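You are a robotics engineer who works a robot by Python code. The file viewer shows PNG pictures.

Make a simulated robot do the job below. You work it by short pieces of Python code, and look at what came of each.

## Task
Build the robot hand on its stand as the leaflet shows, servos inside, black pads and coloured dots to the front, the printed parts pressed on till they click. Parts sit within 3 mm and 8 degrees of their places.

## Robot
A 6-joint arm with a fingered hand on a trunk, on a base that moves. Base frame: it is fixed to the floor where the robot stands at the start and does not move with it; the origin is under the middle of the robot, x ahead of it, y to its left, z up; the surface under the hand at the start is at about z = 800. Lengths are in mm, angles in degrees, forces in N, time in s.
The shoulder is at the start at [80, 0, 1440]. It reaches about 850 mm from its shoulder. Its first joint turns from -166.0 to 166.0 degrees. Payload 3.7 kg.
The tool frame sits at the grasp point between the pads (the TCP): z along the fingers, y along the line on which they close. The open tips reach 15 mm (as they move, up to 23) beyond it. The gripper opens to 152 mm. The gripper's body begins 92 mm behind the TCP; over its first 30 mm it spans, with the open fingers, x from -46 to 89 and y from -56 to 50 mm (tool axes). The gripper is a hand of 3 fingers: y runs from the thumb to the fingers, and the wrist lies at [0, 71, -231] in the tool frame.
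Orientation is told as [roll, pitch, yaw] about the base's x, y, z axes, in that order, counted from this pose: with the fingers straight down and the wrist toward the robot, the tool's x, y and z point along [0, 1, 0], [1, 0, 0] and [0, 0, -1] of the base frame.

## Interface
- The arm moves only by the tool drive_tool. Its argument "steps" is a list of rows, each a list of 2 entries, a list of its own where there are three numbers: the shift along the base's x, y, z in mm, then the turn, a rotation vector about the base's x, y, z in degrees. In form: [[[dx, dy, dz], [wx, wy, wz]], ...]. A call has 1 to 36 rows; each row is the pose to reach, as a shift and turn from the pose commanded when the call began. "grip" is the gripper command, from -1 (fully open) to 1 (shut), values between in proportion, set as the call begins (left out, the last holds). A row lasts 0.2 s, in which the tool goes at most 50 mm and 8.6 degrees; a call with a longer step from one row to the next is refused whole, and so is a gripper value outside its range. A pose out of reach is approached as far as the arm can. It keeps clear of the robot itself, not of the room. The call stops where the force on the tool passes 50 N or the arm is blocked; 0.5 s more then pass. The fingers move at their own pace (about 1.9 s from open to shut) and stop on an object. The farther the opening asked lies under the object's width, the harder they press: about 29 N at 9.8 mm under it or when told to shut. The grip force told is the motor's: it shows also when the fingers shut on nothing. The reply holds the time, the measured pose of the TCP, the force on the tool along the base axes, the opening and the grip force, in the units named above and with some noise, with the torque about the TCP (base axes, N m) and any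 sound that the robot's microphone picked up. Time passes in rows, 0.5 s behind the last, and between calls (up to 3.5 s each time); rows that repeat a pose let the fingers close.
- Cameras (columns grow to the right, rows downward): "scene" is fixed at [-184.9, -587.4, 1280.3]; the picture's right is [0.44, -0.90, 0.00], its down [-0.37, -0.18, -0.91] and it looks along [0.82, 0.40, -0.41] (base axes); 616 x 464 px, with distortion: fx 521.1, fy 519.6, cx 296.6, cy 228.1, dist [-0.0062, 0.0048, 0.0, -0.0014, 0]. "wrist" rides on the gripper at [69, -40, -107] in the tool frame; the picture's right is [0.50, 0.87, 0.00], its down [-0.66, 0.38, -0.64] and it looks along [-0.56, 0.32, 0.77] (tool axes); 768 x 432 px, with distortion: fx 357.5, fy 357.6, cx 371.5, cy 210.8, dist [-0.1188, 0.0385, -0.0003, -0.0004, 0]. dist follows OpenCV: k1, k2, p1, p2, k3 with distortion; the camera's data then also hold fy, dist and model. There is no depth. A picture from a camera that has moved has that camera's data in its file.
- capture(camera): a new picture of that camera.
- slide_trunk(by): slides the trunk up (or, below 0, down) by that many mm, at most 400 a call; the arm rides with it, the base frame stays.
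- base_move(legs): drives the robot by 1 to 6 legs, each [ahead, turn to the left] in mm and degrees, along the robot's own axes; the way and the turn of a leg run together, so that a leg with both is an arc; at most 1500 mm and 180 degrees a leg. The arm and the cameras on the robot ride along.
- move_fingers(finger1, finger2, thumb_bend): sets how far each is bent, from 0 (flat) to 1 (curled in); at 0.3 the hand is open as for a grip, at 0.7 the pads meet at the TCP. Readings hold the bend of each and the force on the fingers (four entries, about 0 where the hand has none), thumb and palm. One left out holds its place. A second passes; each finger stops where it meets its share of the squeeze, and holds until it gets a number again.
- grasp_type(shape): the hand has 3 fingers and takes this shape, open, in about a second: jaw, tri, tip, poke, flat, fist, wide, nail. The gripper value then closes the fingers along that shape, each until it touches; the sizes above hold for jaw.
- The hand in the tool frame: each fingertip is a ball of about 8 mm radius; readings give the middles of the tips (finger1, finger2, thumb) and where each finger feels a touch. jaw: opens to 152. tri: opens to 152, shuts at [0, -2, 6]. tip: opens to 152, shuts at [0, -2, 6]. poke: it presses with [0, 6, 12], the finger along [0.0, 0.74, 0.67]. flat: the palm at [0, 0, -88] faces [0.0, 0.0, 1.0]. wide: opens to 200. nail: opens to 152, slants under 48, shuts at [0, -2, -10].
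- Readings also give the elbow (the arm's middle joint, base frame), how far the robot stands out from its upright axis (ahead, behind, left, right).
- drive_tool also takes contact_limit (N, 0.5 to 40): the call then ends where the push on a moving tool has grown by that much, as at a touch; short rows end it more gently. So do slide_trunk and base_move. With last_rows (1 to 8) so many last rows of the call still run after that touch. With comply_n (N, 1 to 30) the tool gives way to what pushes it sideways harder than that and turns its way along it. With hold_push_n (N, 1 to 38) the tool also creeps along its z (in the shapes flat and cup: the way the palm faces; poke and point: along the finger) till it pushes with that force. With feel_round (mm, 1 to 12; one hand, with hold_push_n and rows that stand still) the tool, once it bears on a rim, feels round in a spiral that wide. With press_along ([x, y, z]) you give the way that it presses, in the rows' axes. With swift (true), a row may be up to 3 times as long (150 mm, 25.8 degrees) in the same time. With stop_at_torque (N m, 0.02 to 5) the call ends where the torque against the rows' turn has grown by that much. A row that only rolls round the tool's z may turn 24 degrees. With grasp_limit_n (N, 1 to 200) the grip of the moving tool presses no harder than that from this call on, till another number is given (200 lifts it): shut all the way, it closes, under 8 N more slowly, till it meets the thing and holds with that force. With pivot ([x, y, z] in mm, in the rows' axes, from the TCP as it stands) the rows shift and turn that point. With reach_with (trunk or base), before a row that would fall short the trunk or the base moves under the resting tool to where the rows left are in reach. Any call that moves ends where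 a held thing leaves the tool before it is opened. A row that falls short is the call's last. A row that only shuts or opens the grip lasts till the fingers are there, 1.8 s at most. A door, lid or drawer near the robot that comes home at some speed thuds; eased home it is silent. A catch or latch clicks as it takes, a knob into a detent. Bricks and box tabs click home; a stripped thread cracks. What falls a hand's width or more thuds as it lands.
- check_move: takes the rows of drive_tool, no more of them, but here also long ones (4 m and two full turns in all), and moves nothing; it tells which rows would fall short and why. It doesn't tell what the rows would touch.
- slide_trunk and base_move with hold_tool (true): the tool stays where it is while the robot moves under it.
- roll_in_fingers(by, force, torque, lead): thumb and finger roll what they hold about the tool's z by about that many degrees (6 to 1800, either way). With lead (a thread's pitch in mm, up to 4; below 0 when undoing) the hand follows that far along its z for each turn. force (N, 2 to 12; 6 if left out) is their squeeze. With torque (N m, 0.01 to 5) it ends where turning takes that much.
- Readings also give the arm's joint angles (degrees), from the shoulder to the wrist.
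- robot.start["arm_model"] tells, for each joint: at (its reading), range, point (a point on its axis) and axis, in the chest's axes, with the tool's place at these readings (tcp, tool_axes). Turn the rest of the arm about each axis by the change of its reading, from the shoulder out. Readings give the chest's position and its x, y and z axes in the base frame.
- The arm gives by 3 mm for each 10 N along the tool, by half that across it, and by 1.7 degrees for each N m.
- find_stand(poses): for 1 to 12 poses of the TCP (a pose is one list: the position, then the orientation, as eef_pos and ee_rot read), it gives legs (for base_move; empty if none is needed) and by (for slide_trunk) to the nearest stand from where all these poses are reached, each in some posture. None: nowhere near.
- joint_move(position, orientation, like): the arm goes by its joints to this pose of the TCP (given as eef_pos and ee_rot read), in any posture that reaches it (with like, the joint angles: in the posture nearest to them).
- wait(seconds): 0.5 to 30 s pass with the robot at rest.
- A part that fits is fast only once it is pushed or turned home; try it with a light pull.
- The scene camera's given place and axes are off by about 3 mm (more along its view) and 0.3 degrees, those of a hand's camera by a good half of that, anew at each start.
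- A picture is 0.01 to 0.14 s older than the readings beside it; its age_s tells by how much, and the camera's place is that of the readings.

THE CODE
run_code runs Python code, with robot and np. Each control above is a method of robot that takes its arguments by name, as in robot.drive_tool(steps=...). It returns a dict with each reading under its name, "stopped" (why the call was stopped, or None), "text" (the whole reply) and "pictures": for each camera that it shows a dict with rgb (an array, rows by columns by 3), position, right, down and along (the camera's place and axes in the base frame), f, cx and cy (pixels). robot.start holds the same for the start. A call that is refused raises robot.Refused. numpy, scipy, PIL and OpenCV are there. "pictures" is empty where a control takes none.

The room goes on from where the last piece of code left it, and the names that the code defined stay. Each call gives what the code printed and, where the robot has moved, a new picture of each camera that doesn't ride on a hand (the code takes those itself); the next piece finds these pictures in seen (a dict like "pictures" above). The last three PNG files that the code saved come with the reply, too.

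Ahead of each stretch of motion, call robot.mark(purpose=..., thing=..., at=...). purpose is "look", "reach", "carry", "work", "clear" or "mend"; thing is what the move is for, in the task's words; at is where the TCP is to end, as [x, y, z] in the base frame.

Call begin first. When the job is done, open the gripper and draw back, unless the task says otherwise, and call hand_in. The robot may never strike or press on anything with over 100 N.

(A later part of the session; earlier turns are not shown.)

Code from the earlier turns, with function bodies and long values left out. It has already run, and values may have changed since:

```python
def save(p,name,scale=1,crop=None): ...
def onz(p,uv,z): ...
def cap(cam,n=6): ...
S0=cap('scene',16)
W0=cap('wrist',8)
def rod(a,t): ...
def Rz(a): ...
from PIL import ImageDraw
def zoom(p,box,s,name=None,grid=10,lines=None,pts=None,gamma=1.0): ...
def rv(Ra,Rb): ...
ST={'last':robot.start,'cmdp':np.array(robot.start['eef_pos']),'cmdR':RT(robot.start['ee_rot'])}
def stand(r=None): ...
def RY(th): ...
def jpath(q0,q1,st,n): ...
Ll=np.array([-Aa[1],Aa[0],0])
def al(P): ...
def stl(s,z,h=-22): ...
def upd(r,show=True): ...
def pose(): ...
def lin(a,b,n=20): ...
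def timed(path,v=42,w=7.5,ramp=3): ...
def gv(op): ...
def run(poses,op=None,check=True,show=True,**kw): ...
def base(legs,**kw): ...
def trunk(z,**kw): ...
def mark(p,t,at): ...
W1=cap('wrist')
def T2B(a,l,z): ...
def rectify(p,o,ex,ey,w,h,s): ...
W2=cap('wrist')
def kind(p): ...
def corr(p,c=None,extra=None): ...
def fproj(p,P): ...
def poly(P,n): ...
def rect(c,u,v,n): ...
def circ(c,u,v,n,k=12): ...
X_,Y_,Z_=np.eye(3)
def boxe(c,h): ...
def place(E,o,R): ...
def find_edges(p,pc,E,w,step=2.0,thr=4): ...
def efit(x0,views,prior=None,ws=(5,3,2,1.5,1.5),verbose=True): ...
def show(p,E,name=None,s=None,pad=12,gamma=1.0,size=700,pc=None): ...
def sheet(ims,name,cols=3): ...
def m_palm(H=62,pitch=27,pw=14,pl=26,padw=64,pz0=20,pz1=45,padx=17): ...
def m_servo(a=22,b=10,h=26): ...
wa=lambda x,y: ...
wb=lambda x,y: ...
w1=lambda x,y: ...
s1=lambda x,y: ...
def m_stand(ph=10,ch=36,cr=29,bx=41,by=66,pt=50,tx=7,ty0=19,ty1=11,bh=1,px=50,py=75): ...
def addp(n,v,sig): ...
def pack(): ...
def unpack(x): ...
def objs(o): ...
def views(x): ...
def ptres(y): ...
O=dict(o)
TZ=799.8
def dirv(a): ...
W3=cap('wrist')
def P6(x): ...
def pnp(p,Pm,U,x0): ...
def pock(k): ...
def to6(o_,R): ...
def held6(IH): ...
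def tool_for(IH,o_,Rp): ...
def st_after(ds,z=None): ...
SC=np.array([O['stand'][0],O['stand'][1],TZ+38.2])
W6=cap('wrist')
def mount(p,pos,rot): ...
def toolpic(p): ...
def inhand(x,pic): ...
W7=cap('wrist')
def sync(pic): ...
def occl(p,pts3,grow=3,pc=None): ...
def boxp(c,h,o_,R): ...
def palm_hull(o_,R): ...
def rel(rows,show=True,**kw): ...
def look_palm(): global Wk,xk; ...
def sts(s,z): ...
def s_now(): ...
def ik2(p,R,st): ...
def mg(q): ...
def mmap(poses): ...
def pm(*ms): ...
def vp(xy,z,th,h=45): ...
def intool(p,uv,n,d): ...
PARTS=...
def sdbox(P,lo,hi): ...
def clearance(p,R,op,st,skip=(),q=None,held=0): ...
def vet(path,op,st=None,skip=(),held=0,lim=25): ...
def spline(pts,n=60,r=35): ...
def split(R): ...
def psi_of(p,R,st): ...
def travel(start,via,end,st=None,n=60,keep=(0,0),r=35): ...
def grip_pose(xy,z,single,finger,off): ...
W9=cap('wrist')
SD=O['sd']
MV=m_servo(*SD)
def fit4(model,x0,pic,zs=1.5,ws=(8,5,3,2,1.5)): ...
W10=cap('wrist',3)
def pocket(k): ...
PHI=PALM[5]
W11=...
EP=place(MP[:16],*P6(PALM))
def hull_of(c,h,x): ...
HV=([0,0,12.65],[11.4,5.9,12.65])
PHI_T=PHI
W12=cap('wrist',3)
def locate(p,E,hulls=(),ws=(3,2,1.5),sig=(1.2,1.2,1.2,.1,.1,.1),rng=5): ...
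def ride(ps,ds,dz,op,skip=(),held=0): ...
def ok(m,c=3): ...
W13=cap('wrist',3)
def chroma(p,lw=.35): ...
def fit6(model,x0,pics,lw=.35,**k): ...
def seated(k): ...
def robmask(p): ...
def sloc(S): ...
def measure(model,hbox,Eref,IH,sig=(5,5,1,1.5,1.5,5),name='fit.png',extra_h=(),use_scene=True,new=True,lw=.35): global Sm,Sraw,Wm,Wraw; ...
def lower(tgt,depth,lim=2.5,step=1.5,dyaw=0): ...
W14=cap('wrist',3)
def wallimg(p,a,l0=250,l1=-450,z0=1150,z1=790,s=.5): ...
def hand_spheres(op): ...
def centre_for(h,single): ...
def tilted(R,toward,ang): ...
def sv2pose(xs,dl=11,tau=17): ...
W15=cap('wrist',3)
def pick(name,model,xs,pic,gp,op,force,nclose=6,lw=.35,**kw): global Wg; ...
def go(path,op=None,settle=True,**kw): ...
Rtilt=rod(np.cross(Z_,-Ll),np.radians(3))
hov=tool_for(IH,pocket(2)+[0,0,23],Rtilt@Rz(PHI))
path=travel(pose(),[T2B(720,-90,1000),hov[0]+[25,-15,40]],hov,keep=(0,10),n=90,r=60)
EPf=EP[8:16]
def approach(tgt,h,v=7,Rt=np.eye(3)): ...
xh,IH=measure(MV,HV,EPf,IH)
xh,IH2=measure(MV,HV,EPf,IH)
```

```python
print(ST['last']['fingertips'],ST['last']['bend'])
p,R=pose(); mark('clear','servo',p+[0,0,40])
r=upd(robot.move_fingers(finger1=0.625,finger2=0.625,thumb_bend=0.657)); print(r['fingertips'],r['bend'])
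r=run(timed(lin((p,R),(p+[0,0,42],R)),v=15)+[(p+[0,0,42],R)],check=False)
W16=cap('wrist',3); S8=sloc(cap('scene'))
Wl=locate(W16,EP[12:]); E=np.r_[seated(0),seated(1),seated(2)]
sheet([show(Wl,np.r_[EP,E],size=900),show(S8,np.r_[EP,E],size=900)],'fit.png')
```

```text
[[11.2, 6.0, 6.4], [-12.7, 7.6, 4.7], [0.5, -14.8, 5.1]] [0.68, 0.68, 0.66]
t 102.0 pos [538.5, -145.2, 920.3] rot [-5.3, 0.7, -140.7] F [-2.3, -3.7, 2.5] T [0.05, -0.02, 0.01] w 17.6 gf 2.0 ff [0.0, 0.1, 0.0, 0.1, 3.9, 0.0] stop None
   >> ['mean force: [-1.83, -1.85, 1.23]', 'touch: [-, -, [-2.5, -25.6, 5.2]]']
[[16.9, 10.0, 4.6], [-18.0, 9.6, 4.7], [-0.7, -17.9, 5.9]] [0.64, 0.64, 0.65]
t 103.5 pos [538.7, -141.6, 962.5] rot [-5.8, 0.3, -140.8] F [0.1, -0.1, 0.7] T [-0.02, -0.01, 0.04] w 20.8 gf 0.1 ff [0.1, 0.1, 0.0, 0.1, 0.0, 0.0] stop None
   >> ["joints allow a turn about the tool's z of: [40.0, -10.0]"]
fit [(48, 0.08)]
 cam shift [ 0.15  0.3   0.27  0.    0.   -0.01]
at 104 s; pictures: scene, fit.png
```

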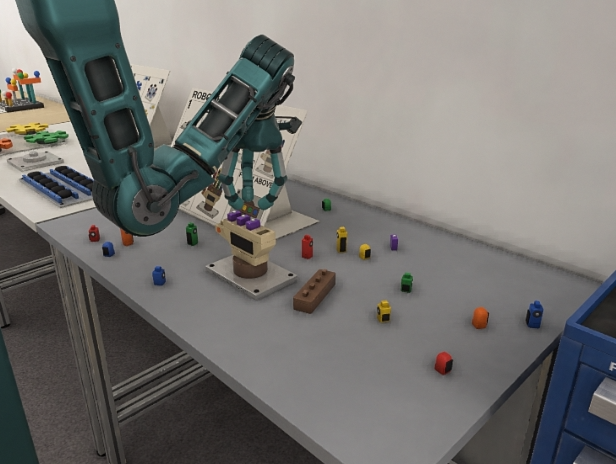

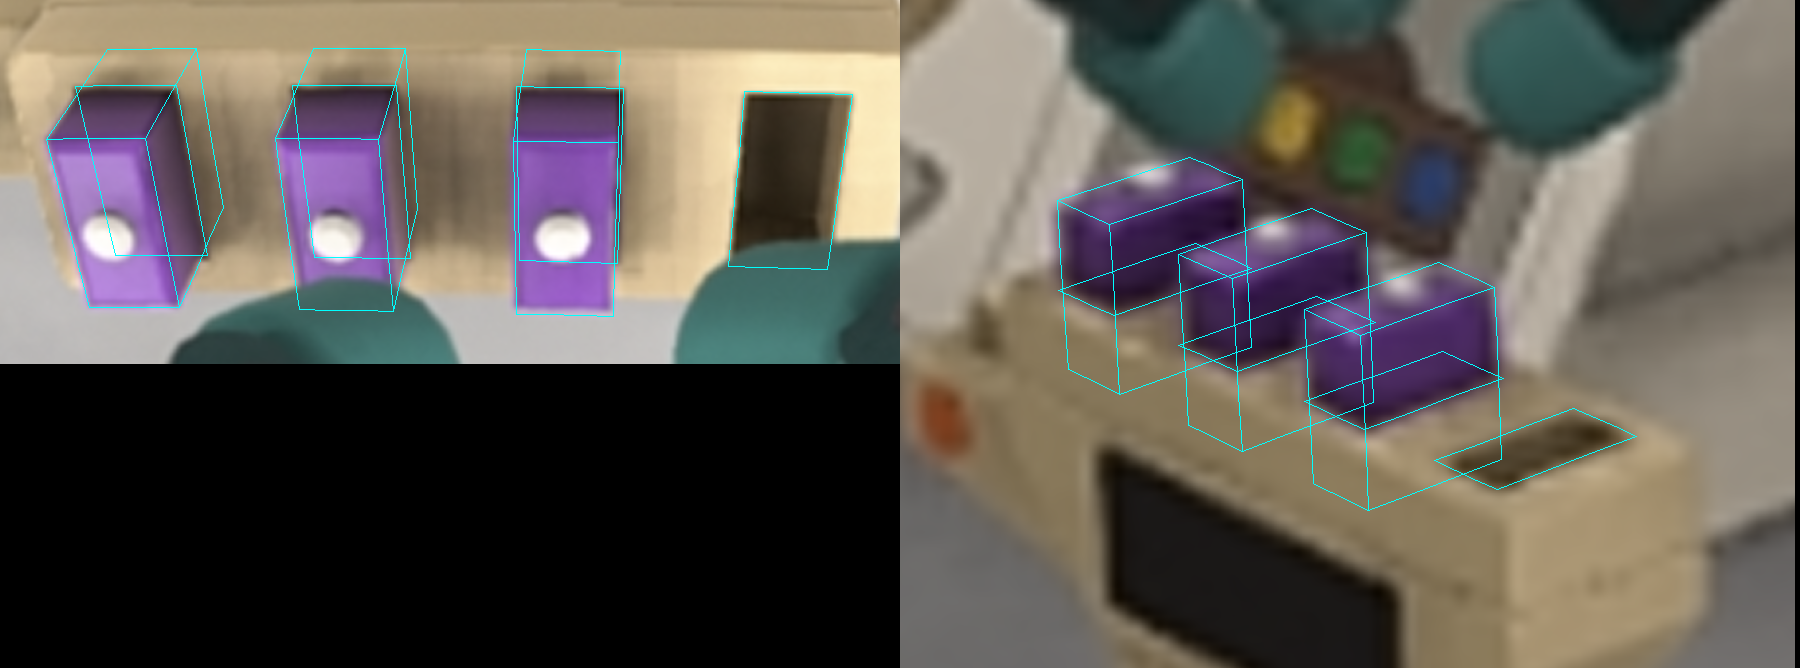

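```python
def reach(hov,s,op,via,keep=(0,0),thing='',z=None,skip0=2,n=60):
    ds=0 if s is None else s-s_now(); dz=0 if z is None else z-stand()[3]
    pre=(hov[0]-dirv(stand()[2])*ds-[0,0,dz],hov[1]); p,R=pose()
    path=travel((p,R),via(p,pre[0]),pre,keep=keep,n=n,r=45); ok(vet(path[skip0:],op))
    if ds or dz: assert ride(pre,ds,dz,op)>12
    mark('reach',thing,hov[0]); go(path,op=op,settle=not(ds or dz),w=8)
    if ds: base([[ds,0]])
    if dz: trunk(z)
    return cap('wrist',3)
x1=np.r_[O['sv1'][:2],TZ,0,0,O['sv1'][2]]
gp=lambda x: grip_pose(x,x[2]+SD[2]+1.6,x[5]-90,'f1',2.5)
g=gp(x1); W17=reach((g[0]+[0,0,52],g[1]),238,36,lambda p,q:[p+[20,-45,10],q+[-15,25,40]],thing='servo')
xs=fit4(MV,x1,W17); print(xs); save(W17,'w.png',2)
IH=pick('sv1',MV,xs,W17,gp,36,6)
```

```text
turn 16 lean 4
vet: joint margin 5, largest joint step 2, {'yel_prox': 23}
ride {'yel_prox': 20}
t 105.7 pos [685.8, -299.0, 878.8] rot [-0.2, 0.0, -124.9] F [-1.1, -0.5, -0.7] T [-0.04, 0.03, -0.03] w 34.2 gf 0.1 ff [0.0, 0.0, 0.1, 0.1, 0.0, 0.0] stop None
   >> ["joints allow a turn about the tool's z of: [70.0, -70.0]"]
t 107.5 pos [776.3, -336.2, 879.6] rot [0.0, 0.0, -124.9] F [-0.4, -0.2, 0.5] T [-0.01, -0.04, -0.01] w 34.2 gf 0.0 ff [0.1, 0.0, 0.0, 0.0, 0.0, 0.1] stop None
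stand [ 266.  -103.8  -23.4 1382.2] [266.8, -102.1, -23.3] [662.0, 268.0, 304.0, 304.0]
fit [(111, 0.11)]
[ 777.6 -338.9  799.9    0.    -0.    25. ]
vet: joint margin 22, largest joint step 3, {'table': 12}
fit [(138, 0.1)]
seen [ 777.1 -339.1  800.3    0.     0.    24.9] shift [ -1.    0.8 -15.6]
t 112.3 pos [776.6, -337.5, 825.9] rot [-0.1, 0.0, -124.9] F [-0.3, -0.4, 0.1] T [0.0, 0.01, 0.02] w 15.4 gf 4.0 ff [5.6, 2.2, 0.0, 0.0, 3.6, 0.0] stop None
   >> ['mean force: [0.14, -0.14, 0.21]', 'touch: [[9.0, 6.1, 6.2], [-6.0, 9.8, 4.5], [3.1, -9.0, 6.4]]', "joints allow a turn about the tool's z of: [70.0, -30.0]"]
[[13.3, 8.1, 6.0], [-11.7, 6.8, 5.8], [-1.1, -15.2, 5.7]] [0.66, 0.67, 0.66]
fit [(95, 0.15)]
held [ 776.3 -341.1  801.7    0.7    1.    29.1] [ 3.4  3.2 24.3]
at 112 s; pictures: scene, w.png, pick.png
```

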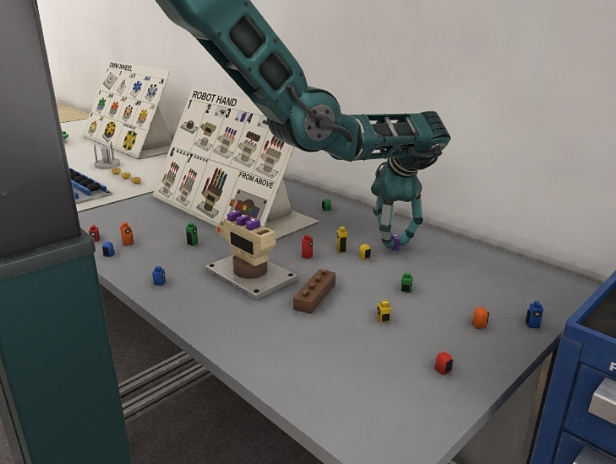

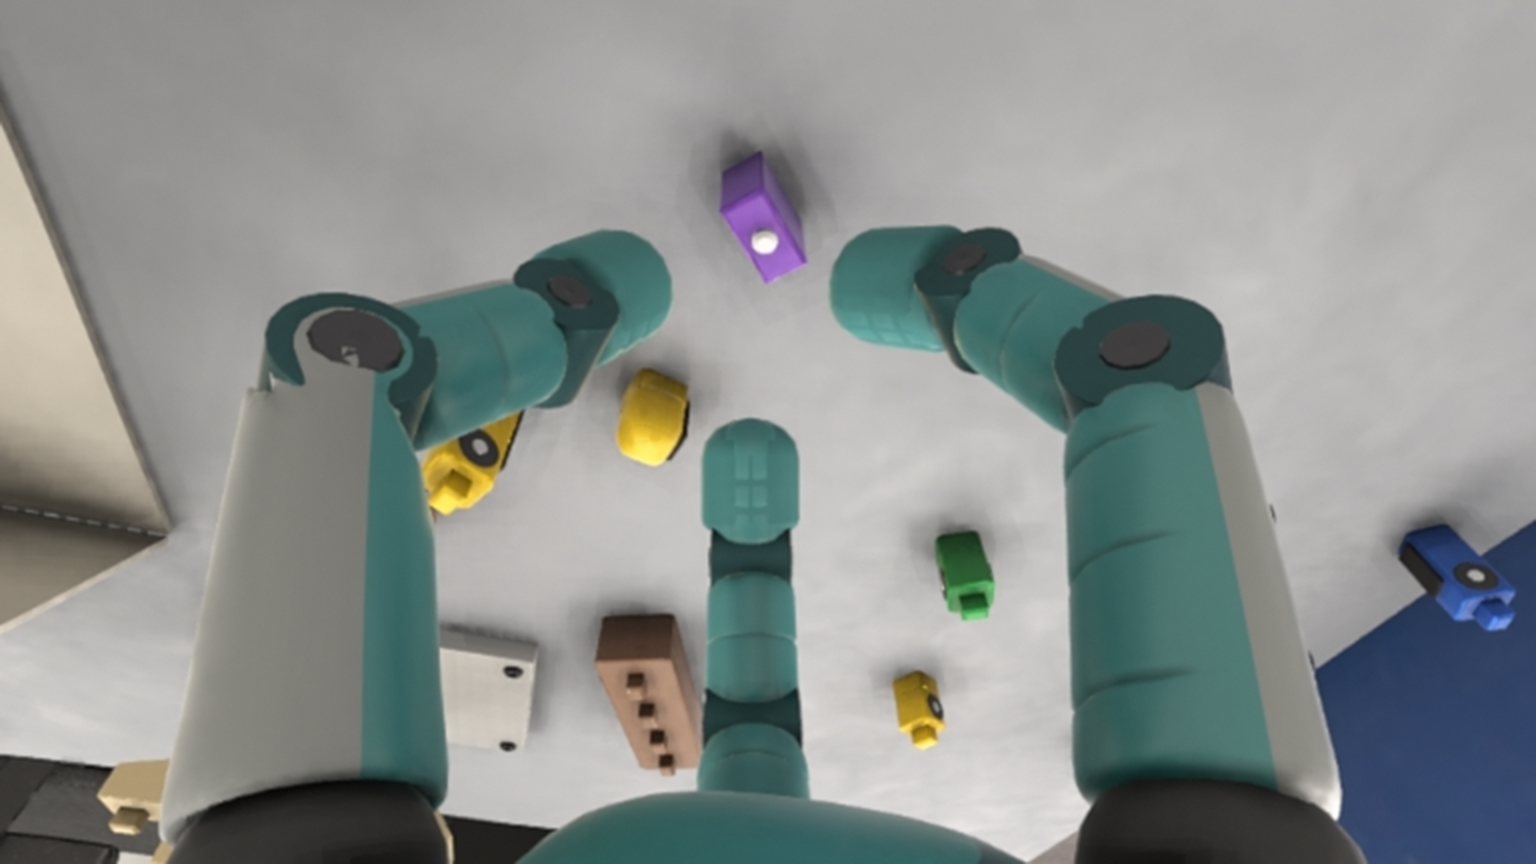

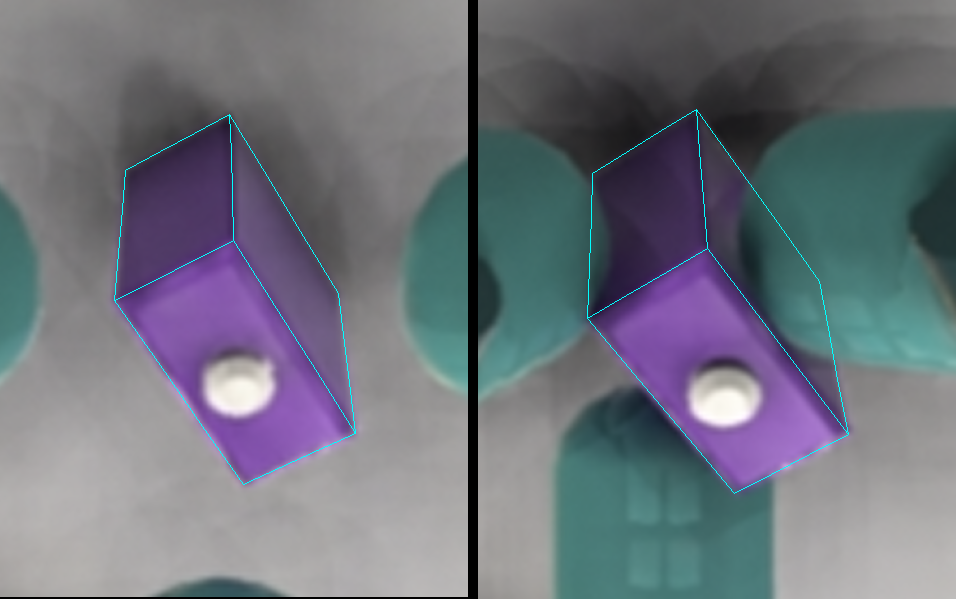

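```python
def carry(hov,s,thing,at,op,held,lift=120,via=None,z=None,n=60):
    mark('carry',thing,at); ds=0 if s is None else s-s_now(); dz=0 if z is None else z-stand()[3]
    p,R=pose(); via=via or (lambda p,q:[q+[0,0,30]+(p-q)*[.15,.15,0]])
    if ds or dz:
        up=(p+[0,0,lift],R); assert ride(up,ds,dz,op,held=held)>12
        go(lin((p,R),up),settle=False,v=36)
        if dz>0: trunk(z)
        if ds: base([[ds,0]])
        if dz<0: trunk(z)
        p,R=pose(); path=travel((p,R),via(p,hov[0]),hov,keep=(0,10),n=n,r=45)
    else: path=travel((p,R),[p+[0,0,lift]]+via(p,hov[0]),hov,keep=(25,10),n=n,r=45)
    ok(vet(path[2:],op,held=held),0); go(path,w=8)
hov=tool_for(IH,pocket(3)+[0,0,23],Rz(PHI)); print(hov[0],split(hov[1]))
SS=np.arange(0,201,25); ZS=[1383]
pm(mmap([hov,(hov[0]-[0,0,30],hov[1])]),mmap(vp((530,-271),822,-18)),mmap(vp((530,-271),822,42)),mmap(vp(SC,930,40)),mmap(vp(SC,930,100)))
carry(hov,110,'servo',hov[0]-[0,0,30],16,25)
EPf=np.r_[EP[12:16]]
xh,IH=measure(MV,HV,EPf,IH); print(pocket(3)-xh[:3],IH[0]); save(Wm,'w.png',2); W18=Wm
```

```text
[ 532.5 -172.2  950.9] (array([1., 0., 0.]), np.float64(185.7094673958869))
       0  25  50  75 100 125 150 175 200 |   0  25  50  75 100 125 150 175 200 |   0  25  50  75 100 125 150 175 200 |   0  25  50  75 100 125 150 175 200 |   0  25  50  75 100 125 150 175 200
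1383   .   .   .   .   .   .   .   .   . |   6   6   6   7   7   8   9   5   1 |  25  22  19  17  15  13  12  10   9 |  14  12  10   9   8   7   7   6   3 |   .   .   .   .   .   .   .   .   .
ride {}
t 114.0 pos [776.2, -337.3, 945.3] rot [0.2, 0.1, -125.2] F [-1.4, 0.5, -0.6] T [0.04, -0.01, 0.03] w 15.1 gf 4.5 ff [5.4, 2.0, 0.1, 0.0, 3.6, 0.1] stop None
   >> ['touch: [[10.2, 5.8, 6.2], [-7.1, 9.8, 5.8], [1.9, -9.2, 5.2]]', "joints allow a turn about the tool's z of: [70.0, -20.0]"]
t 115.9 pos [657.5, -286.4, 943.5] rot [0.1, 0.1, -125.2] F [0.1, -0.2, 0.1] T [0.0, 0.02, 0.02] w 15.1 gf 4.1 ff [5.9, 2.3, 0.0, 0.1, 3.6, 0.0] stop None
   >> ['touch: [[8.6, 6.0, 5.8], [-7.2, 10.0, 5.6], [2.0, -8.9, 5.9]]']
stand [ 148.9  -54.6  -23.4 1383.4] [149.2, -51.2, -23.5] [663.0, 268.0, 304.0, 304.0]
turn 131 lean 12
vet: joint margin -44, largest joint step 6, {'built': 4}
Traceback (most recent call last):
  File "code57", line 17, in <module>
    carry(hov,110,'servo',hov[0]-[0,0,30],16,25)
    ~~~~~^^^^^^^^^^^^^^^^^^^^^^^^^^^^^^^^^^^^^^^
  File "code57", line 13, in carry
    ok(vet(path[2:],op,held=held),0); go(path,w=8)
    ~~^^^^^^^^^^^^^^^^^^^^^^^^^^^^^^
  File "code39", line 30, in ok
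    if not(m[0]>2 and m[1]>c and m[2]<15): raise RuntimeError('path not clear %s'%(m,))
                                           ^^^^^^^^^^^^^^^^^^^^^^^^^^^^^^^^^^^^^^^^^^^^
RuntimeError: path not clear (np.float64(-43.56422738618815), np.float64(3.870514242770014), np.float64(5.512025341148217))
at 116 s; pictures: scene
```

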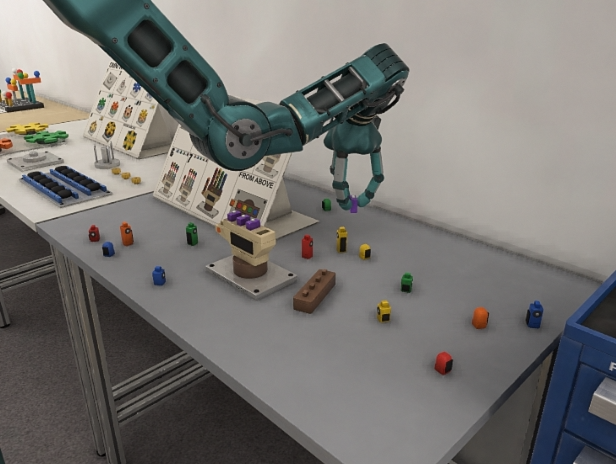

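```python
PHI_T=PHI-180
hov=tool_for(IH,pocket(3)+[0,0,23],Rz(PHI_T)); print(hov[0],split(hov[1]),ik2(*hov,stand()),ik2(hov[0]-[0,0,30],hov[1],stand()))
p,R=pose(); path=travel((p,R),[hov[0]+[25,-25,18]],hov,keep=(0,10),r=45); ok(vet(path,16,held=25),0); go(path,w=8)
EPf=np.r_[EP[12:16]]
xh,IH=measure(MV,HV,EPf,IH); print(pocket(3)-xh[:3],IH[0]); save(Wm,'w.png',2); W18=Wm
```

```text
[ 538.1 -164.   950.9] (array([-1., -0.,  0.]), np.float64(5.70946739588689)) [ -5.2  -0.2 129.7  14.4 -91.8 161.1] [ -5.2  -2.8 125.2  14.5 -84.9 159.3]
turn -49 lean 0
vet: joint margin 11, largest joint step 1, {'built': 4}
t 118.4 pos [536.9, -162.5, 952.6] rot [1.2, 0.0, -174.2] F [0.3, 0.2, 1.0] T [0.01, 0.0, -0.01] w 15.2 gf 4.3 ff [5.7, 2.1, 0.1, 0.1, 3.9, 0.0] stop None
   >> ['touch: [[9.4, 6.4, 5.9], [-6.8, 9.8, 5.9], [1.8, -9.1, 5.7]]', "joints allow a turn about the tool's z of: [10.0, -50.0]"]
fit [(39, 0.09)]
 cam shift [ 0.29  0.29 -0.51  0.   -0.01  0.  ]
 wrist only [ 534.6 -165.3  927.2   -2.    -0.5  -19. ]
fit [(93, 0.17), (13, 0.29), (13, 0.29)]
 both [ 534.6 -165.3  927.4   -1.9   -0.4  -19. ]
[  0.7  -2.8 -23.7] [ 3.3  3.8 24.8]
at 118 s; pictures: scene, fit.png, w.png
```

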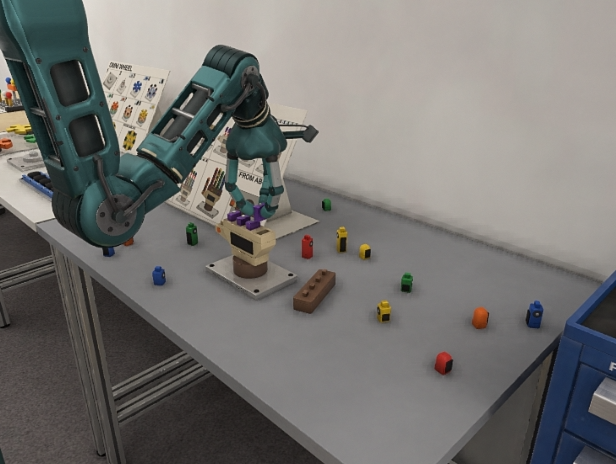

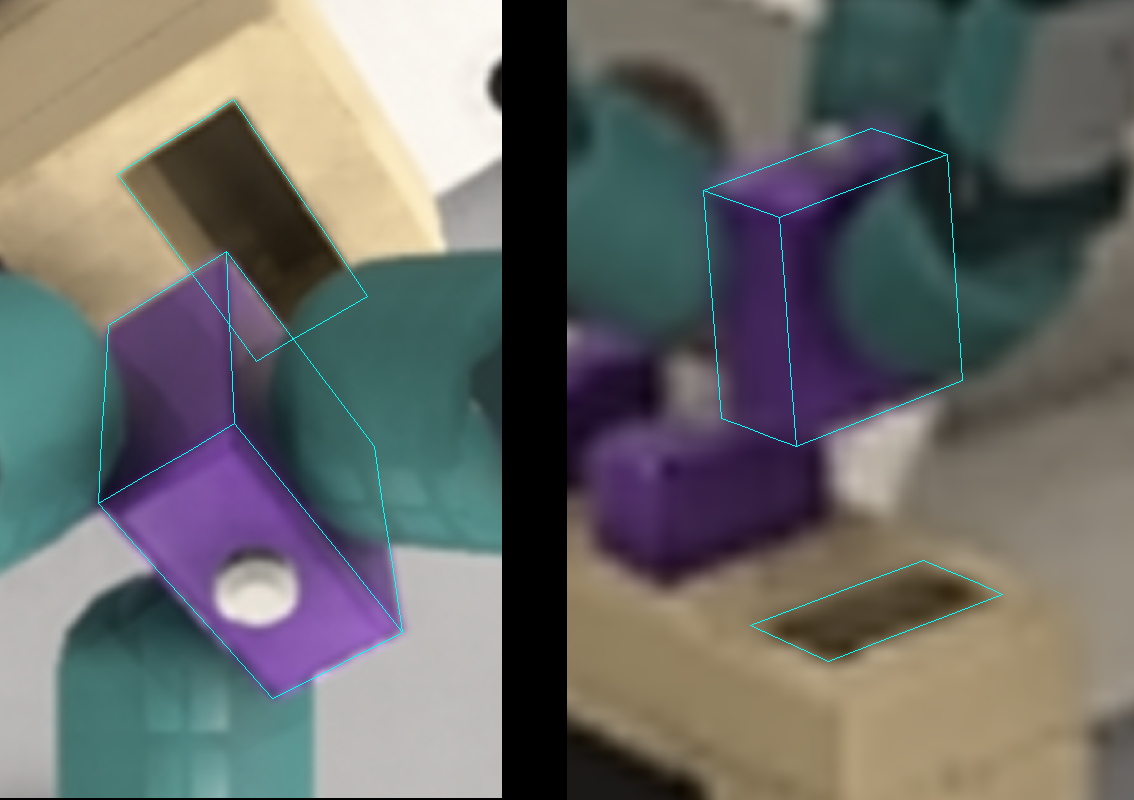

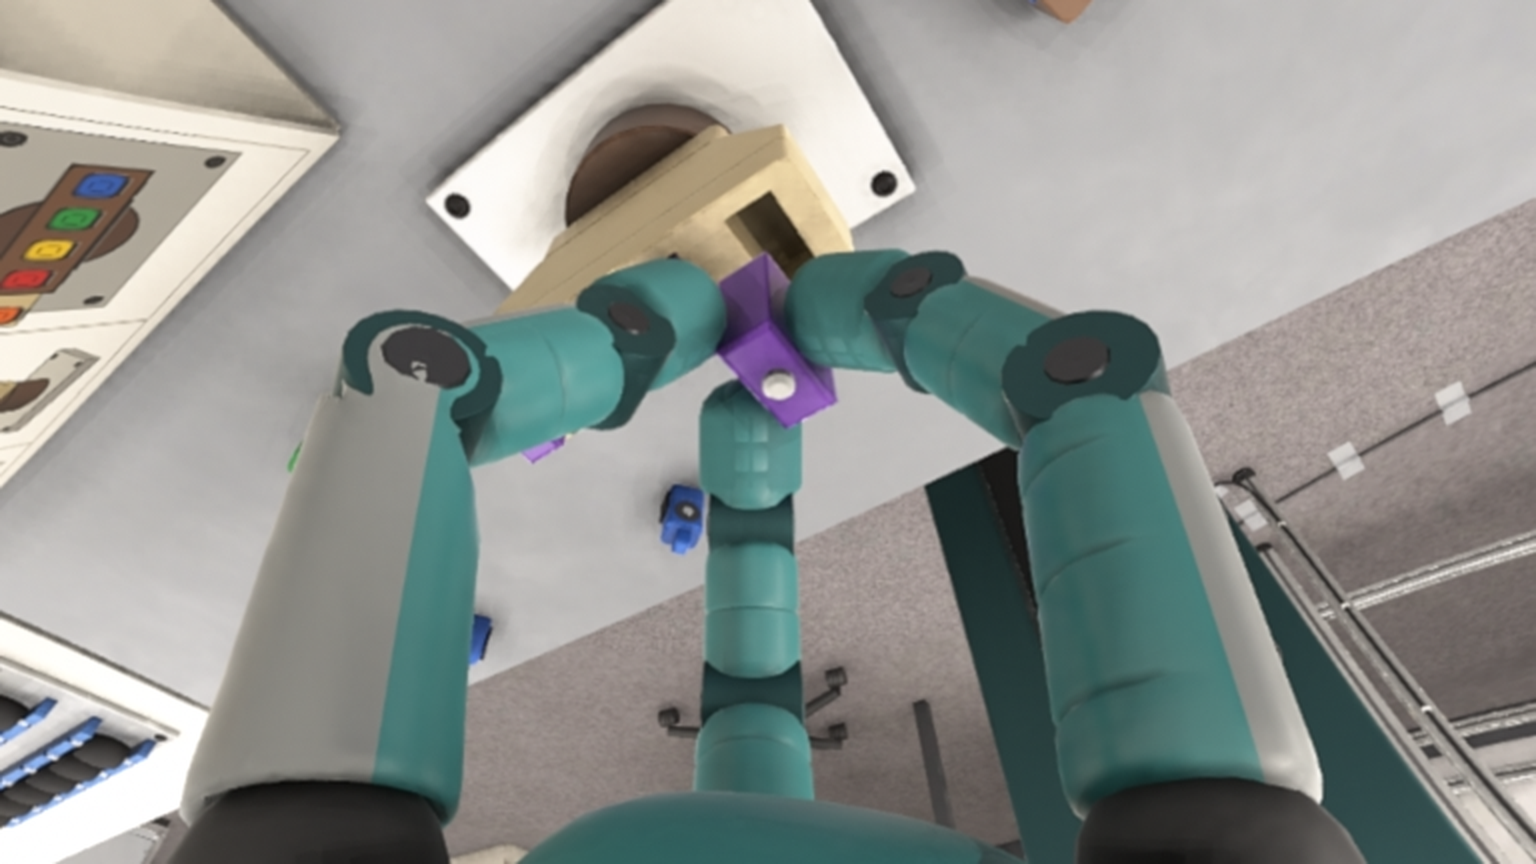

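```python
approach(pocket(3),7)
xh,IH=measure(MV,HV,EPf,IH); d=pocket(3)-xh[:3]; print(d,IH[0])
if np.hypot(d[0],d[1])<2.5:
    mark('work','servo',pose()[0]+[0,0,-13])
    got,r=lower(pocket(3),6.5)
    W=cap('wrist',3); zoom(W,(335,95,435,195),9,'a.png',gamma=.55)
```

```text
fit [(23, 0.16)]
 cam shift [ 0.07  0.3  -0.14  0.   -0.   -0.  ]
 wrist only [ 535.8 -168.5  912.6    0.6   -0.   -20.4]
fit [(93, 0.22), (12, 0.3), (12, 0.3)]
 both [ 535.2 -168.   911.5    0.5    0.1  -20.1]
[ 0.1 -0.1 -7.8] [ 2.8  4.1 25.4]
t 122.8 pos [538.1, -167.1, 921.8] rot [-0.6, -0.1, -175.4] F [-0.9, -0.4, 1.3] T [0.0, 0.01, 0.0] w 15.1 gf 4.2 ff [5.5, 4.3, 0.0, 0.0, 3.5, 0.0] stop None
   >> ['touch: [[8.8, 6.1, 5.9], [-12.7, 8.3, 6.7], [2.0, -9.1, 5.9]]', "joints allow a turn about the tool's z of: [10.0, -60.0]"]
below rim by 5.6
at 123 s; pictures: scene, fit.png, a.png
```

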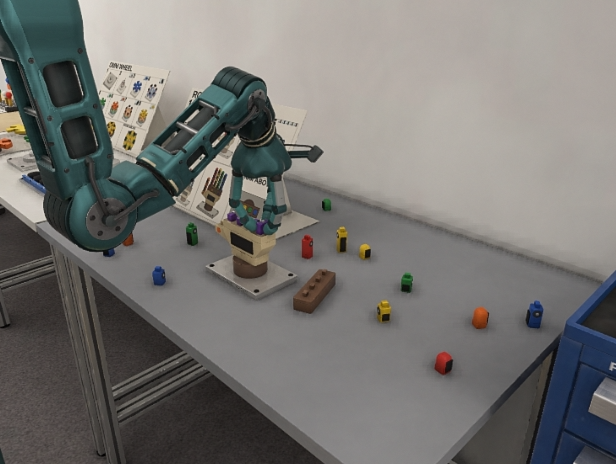

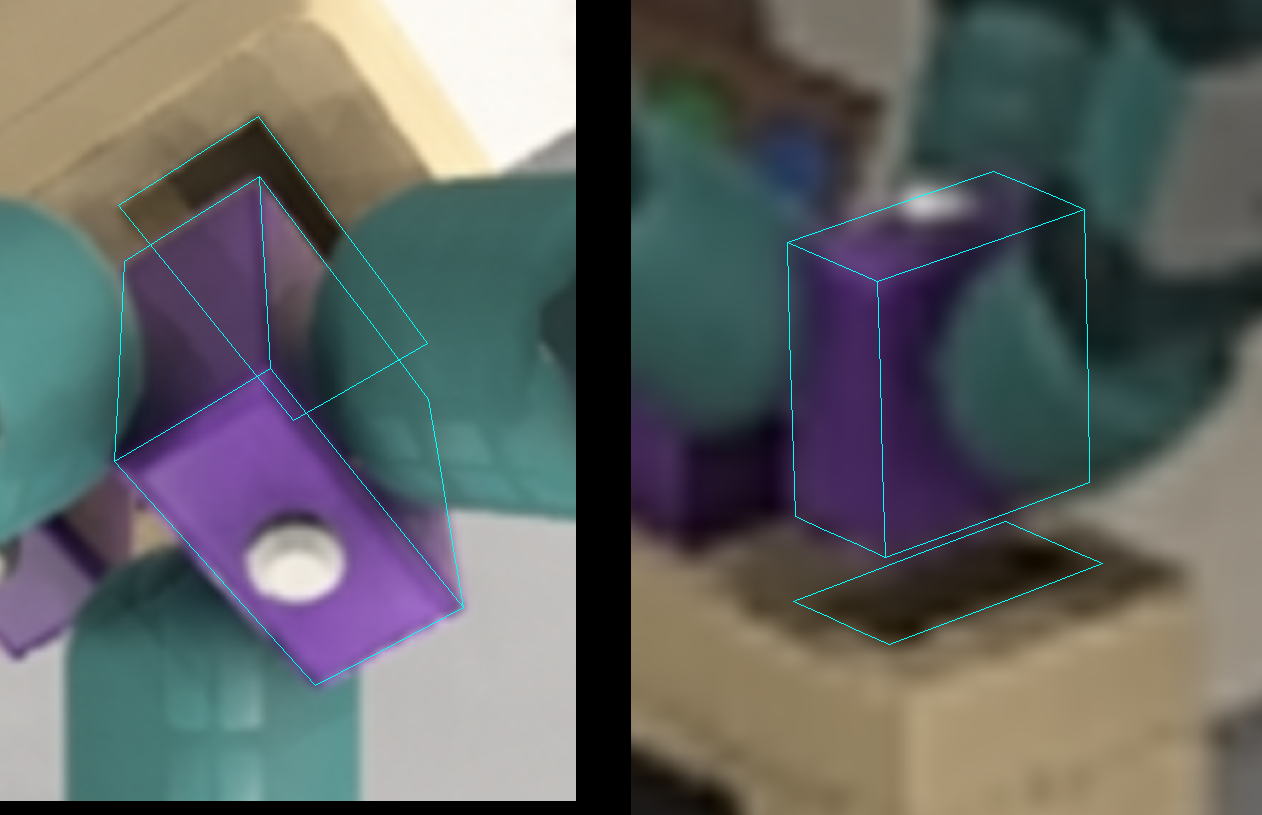

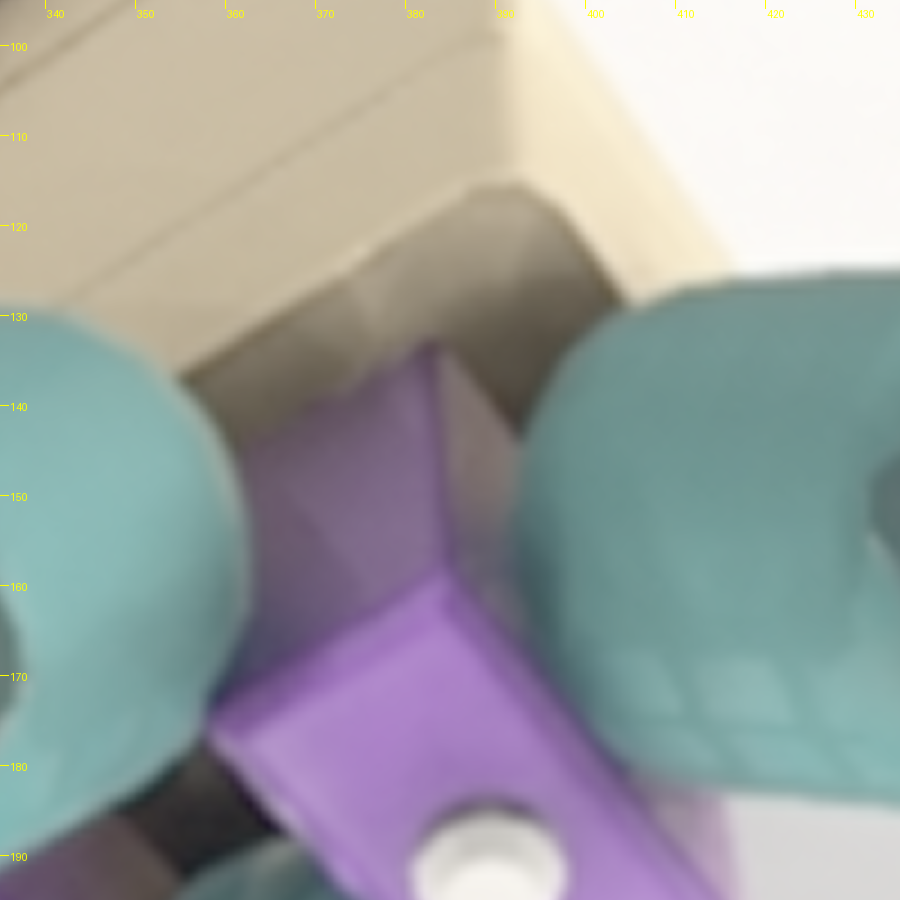

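```python
p,R=pose(); mark('clear','servo',p+[0,0,40]); a=(p+[0,0,1.2]-Ll*.8,R)
r=run([a]*3+timed(lin(a,(p+[0,0,44],R)),v=15)+[(p+[0,0,44],R)],op=23,check=False)
W19=cap('wrist',3); S9=sloc(cap('scene'))
E=np.r_[seated(0),seated(1),seated(2),seated(3)]
sheet([show(W19,np.r_[EP,E],size=900),show(S9,np.r_[EP,E],size=900)],'fit.png')
zoom(S0,(285,262,345,318),16,'a.png',gamma=.8)
```

```text
t 125.1 pos [538.6, -165.7, 965.7] rot [-0.5, -0.1, -175.4] F [-0.4, -0.3, 0.4] T [0.02, -0.01, 0.0] w 23.5 gf 0.1 ff [0.0, 0.0, 0.0, 0.0, 0.0, 0.0] stop None
   >> ["joints allow a turn about the tool's z of: [10.0, -50.0]"]
at 125 s; pictures: scene, fit.png, a.png
```

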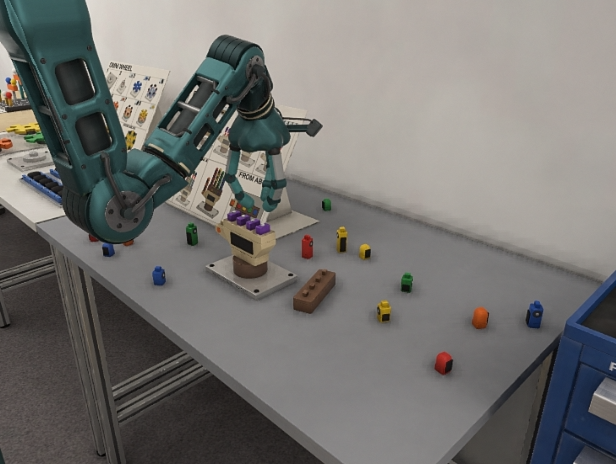

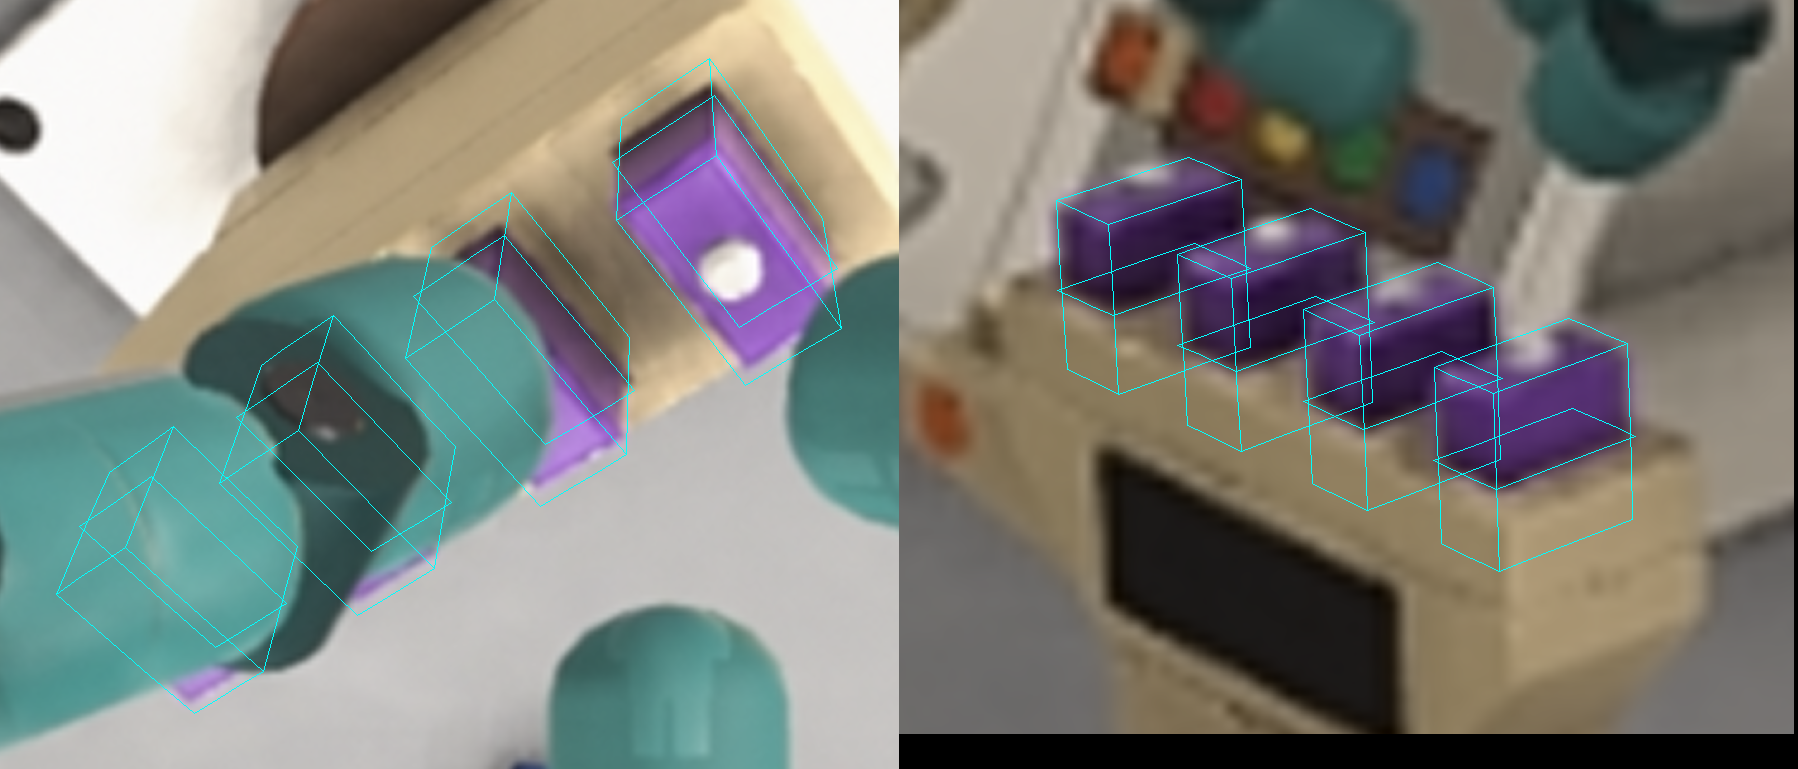

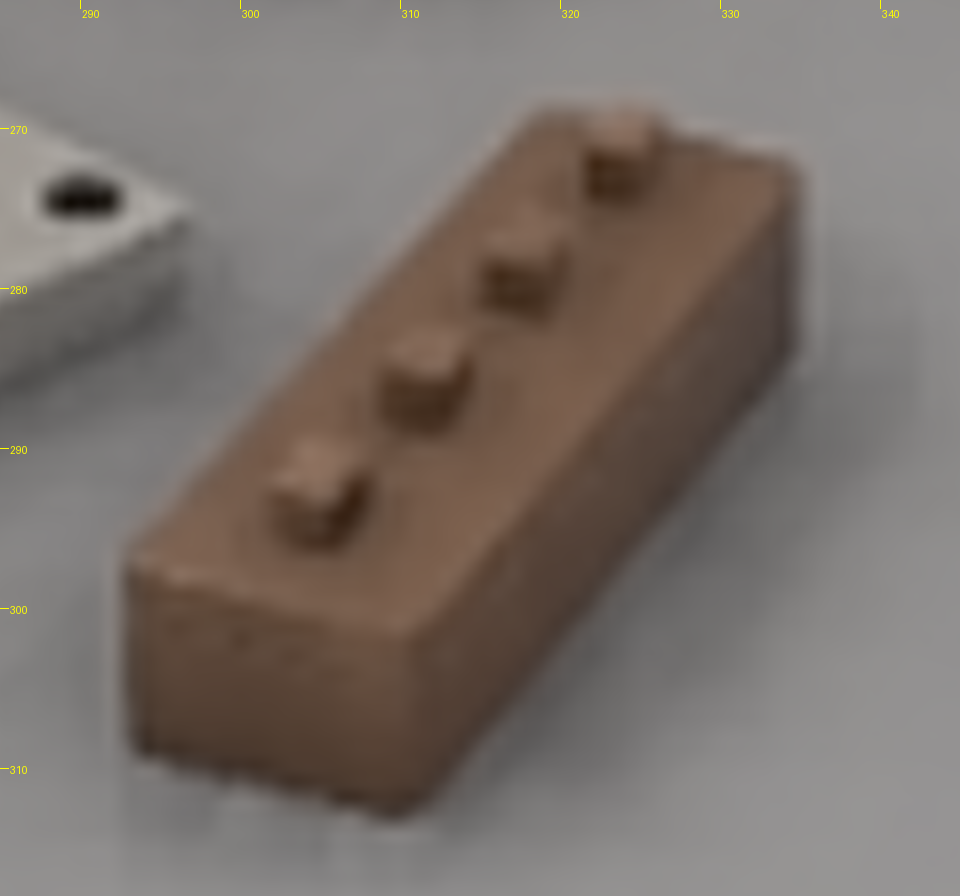

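```python
def m_bar(T=34,L=109,H=22,pa=6,pb=9,phh=7):
    E=boxe([0,0,H/2],[T/2,L/2,H/2])
    for k in range(4): E+=rect([0,(k-1.5)*27,H+phh],X_*pa/2,Y_*pb/2,Z_)
    return E
sb=lambda x,y:np.array([285+x/16,262+y/16])
Sc=corr(S0); print(onz(Sc,[sb(128,752),sb(410,825),sb(800,350)],TZ),onz(Sc,[sb(122,550),sb(410,640),sb(800,165),sb(535,105)],TZ+22))
c=onz(Sc,[sb(122,550),sb(800,165)],TZ+22).mean(0)
pics=[chroma(p,.6) for p in(S0,W17,W13,W9)]
def vb(x): 
    E=place(m_bar(*x[3:9]),[x[0],x[1],TZ],Rz(x[2]))
    return [(p,corr(p,None,np.r_[x[9+3*(i-1):12+3*(i-1)],0,0,0] if i else None),E) for i,p in enumerate(pics)]
xb0=np.r_[c[:2],103,34,109,22,6,9,7,np.zeros(9)]; sgb=np.r_[10,10,10,3,3,3,1,1,1,np.ones(9)]
xb=efit(xb0,vb,lambda y:(y-xb0)/sgb*.7,ws=(4,3,2,2,1.5)); print(xb)
sheet([show(p,E,pc=pc,size=600) for p,pc,E in vb(xb)],'fit.png',4)
```

```text
[[ 478.5 -254.8  799.8]
 [ 478.8 -287.2  799.8]
 [ 586.1 -286.8  799.8]] [[ 482.3 -252.4  821.8]
 [ 479.3 -286.8  821.8]
 [ 589.3 -284.9  821.8]
 [ 589.4 -252.1  821.8]]
fit [(78, 0.39), (92, 0.34), (103, 0.41), (62, 0.34)]
[ 534.  -271.5   94.1   32.7  110.    23.     4.6    6.5    6.7   -0.3   -0.8    0.1   -0.9   -1.3    0.1   -0.4    0.4   -0.6]
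at 125 s; pictures: none, as the robot has not moved
```

```python
xb0=np.r_[533,-270.5,90.3,33,108,23,6,9,7,np.zeros(9)]
xb=efit(xb0,vb,lambda y:(y-xb0)/sgb*.7,ws=(4,3,2,2,1.5)); print(xb)
sheet([show(p,E,pc=pc,size=600) for p,pc,E in vb(xb)],'fitb.png',4)
PARTS['bar']=(*xb[:3],31)
SS=np.arange(0,201,25); ZS=[1430,1383]
pm(mmap(vp(xb,822,-30)),mmap(vp(xb,822,30)),mmap(vp(SC,925,40,35)),mmap(vp(SC,925,100,35)))
```

```text
fit [(97, 0.11), (140, 0.17), (119, 0.15), (94, 0.24)]
[ 532.8 -270.6   90.2   33.4  108.4   23.2    3.9    7.5    6.9   -3.7   -0.7   -1.    -1.    -0.5   -0.2   -0.7   -0.3   -0.7]
       0  25  50  75 100 125 150 175 200 |   0  25  50  75 100 125 150 175 200 |   0  25  50  75 100 125 150 175 200 |   0  25  50  75 100 125 150 175 200
1430   .   .   .   .   .   .   .   .   . |  27  37  33  29  25  21  17  13   9 |  24  22  21  20  18  14  10   6   2 |   .   .   .   .   .   .   .   .   .
1383   .   .   .   .   .   .   .   .   . |  31  28  26  24  22  21  17  13   9 |  16  14  13  12  11  10  10   9   5 |   .   .   .   .   .   .   .   .   .
at 125 s; pictures: none, as the robot has not moved
```

```python
ALLW={'W0':W0,'W1':W1,'W2':W2,'W3':W3,'W6':W6,'W7':W7,'W9':W9,'W10':W10,'W11':W11,'W12':W12,'W13':W13,'W14':W14,'W15':W15,'W16':W16,'W17':W17,'W18':W18,'W19':W19}
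COL={'red':lambda r,g,b:(r>1.8*g)&(r>1.8*b)&(g<b*1.45+8)&(r>50),'or':lambda r,g,b:(r>1.5*g)&(g>1.5*b)&(r>70),'yel':lambda r,g,b:(r<1.5*g)&(g>2*b)&(r>g)&(r>60),'green':lambda r,g,b:(g>1.6*r)&(g>1.5*b)&(g>35),'blue':lambda r,g,b:(b>1.9*r)&(b>1.4*g)&(b>55)}
def cmask(p,col): a=p['f32']; return COL[col](a[...,0],a[...,1],a[...,2])
def best_views(name,k=3):
    x,y,f,h=PARTS[name]; out=[]
    for n,p in ALLW.items():
        pc=corr(p); c=np.array([x,y,800+h/2]); v=c-pc['position']; d=np.linalg.norm(v)
        if v@pc['along']/d<.62: continue
        u=fproj(pc,c[None])[0]; r=int(357*22/d)+2
        if not(r*.6<u[0]<768-r*.6 and r*.6<u[1]<432-r*.6): continue
        sl=(slice(max(0,int(u[1]-r)),int(u[1]+r)),slice(max(0,int(u[0]-r)),int(u[0]+r)))
        s=cmask(p,name.split('_')[0])[sl].sum()*(1-robmask(p)[sl].mean())**3
        if s>30: out.append((s,n,u,r))
    return sorted(out,key=lambda t:-t[0])[:k]
ims=[]
for name in PARTS:
    if name=='bar': continue
    for s,n,u,r in best_views(name,2):
        im=zoom(ALLW[n],(u[0]-r*1.25,u[1]-r*1.25,u[0]+r*1.25,u[1]+r*1.25),290/(2.5*r),grid=0); ImageDraw.Draw(im).text((3,3),name+' '+n,fill=(0,0,0)); ims.append(im)
sheet(ims,'parts.png',7)
```

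```text
at 125 s; pictures: none, as the robot has not moved
```

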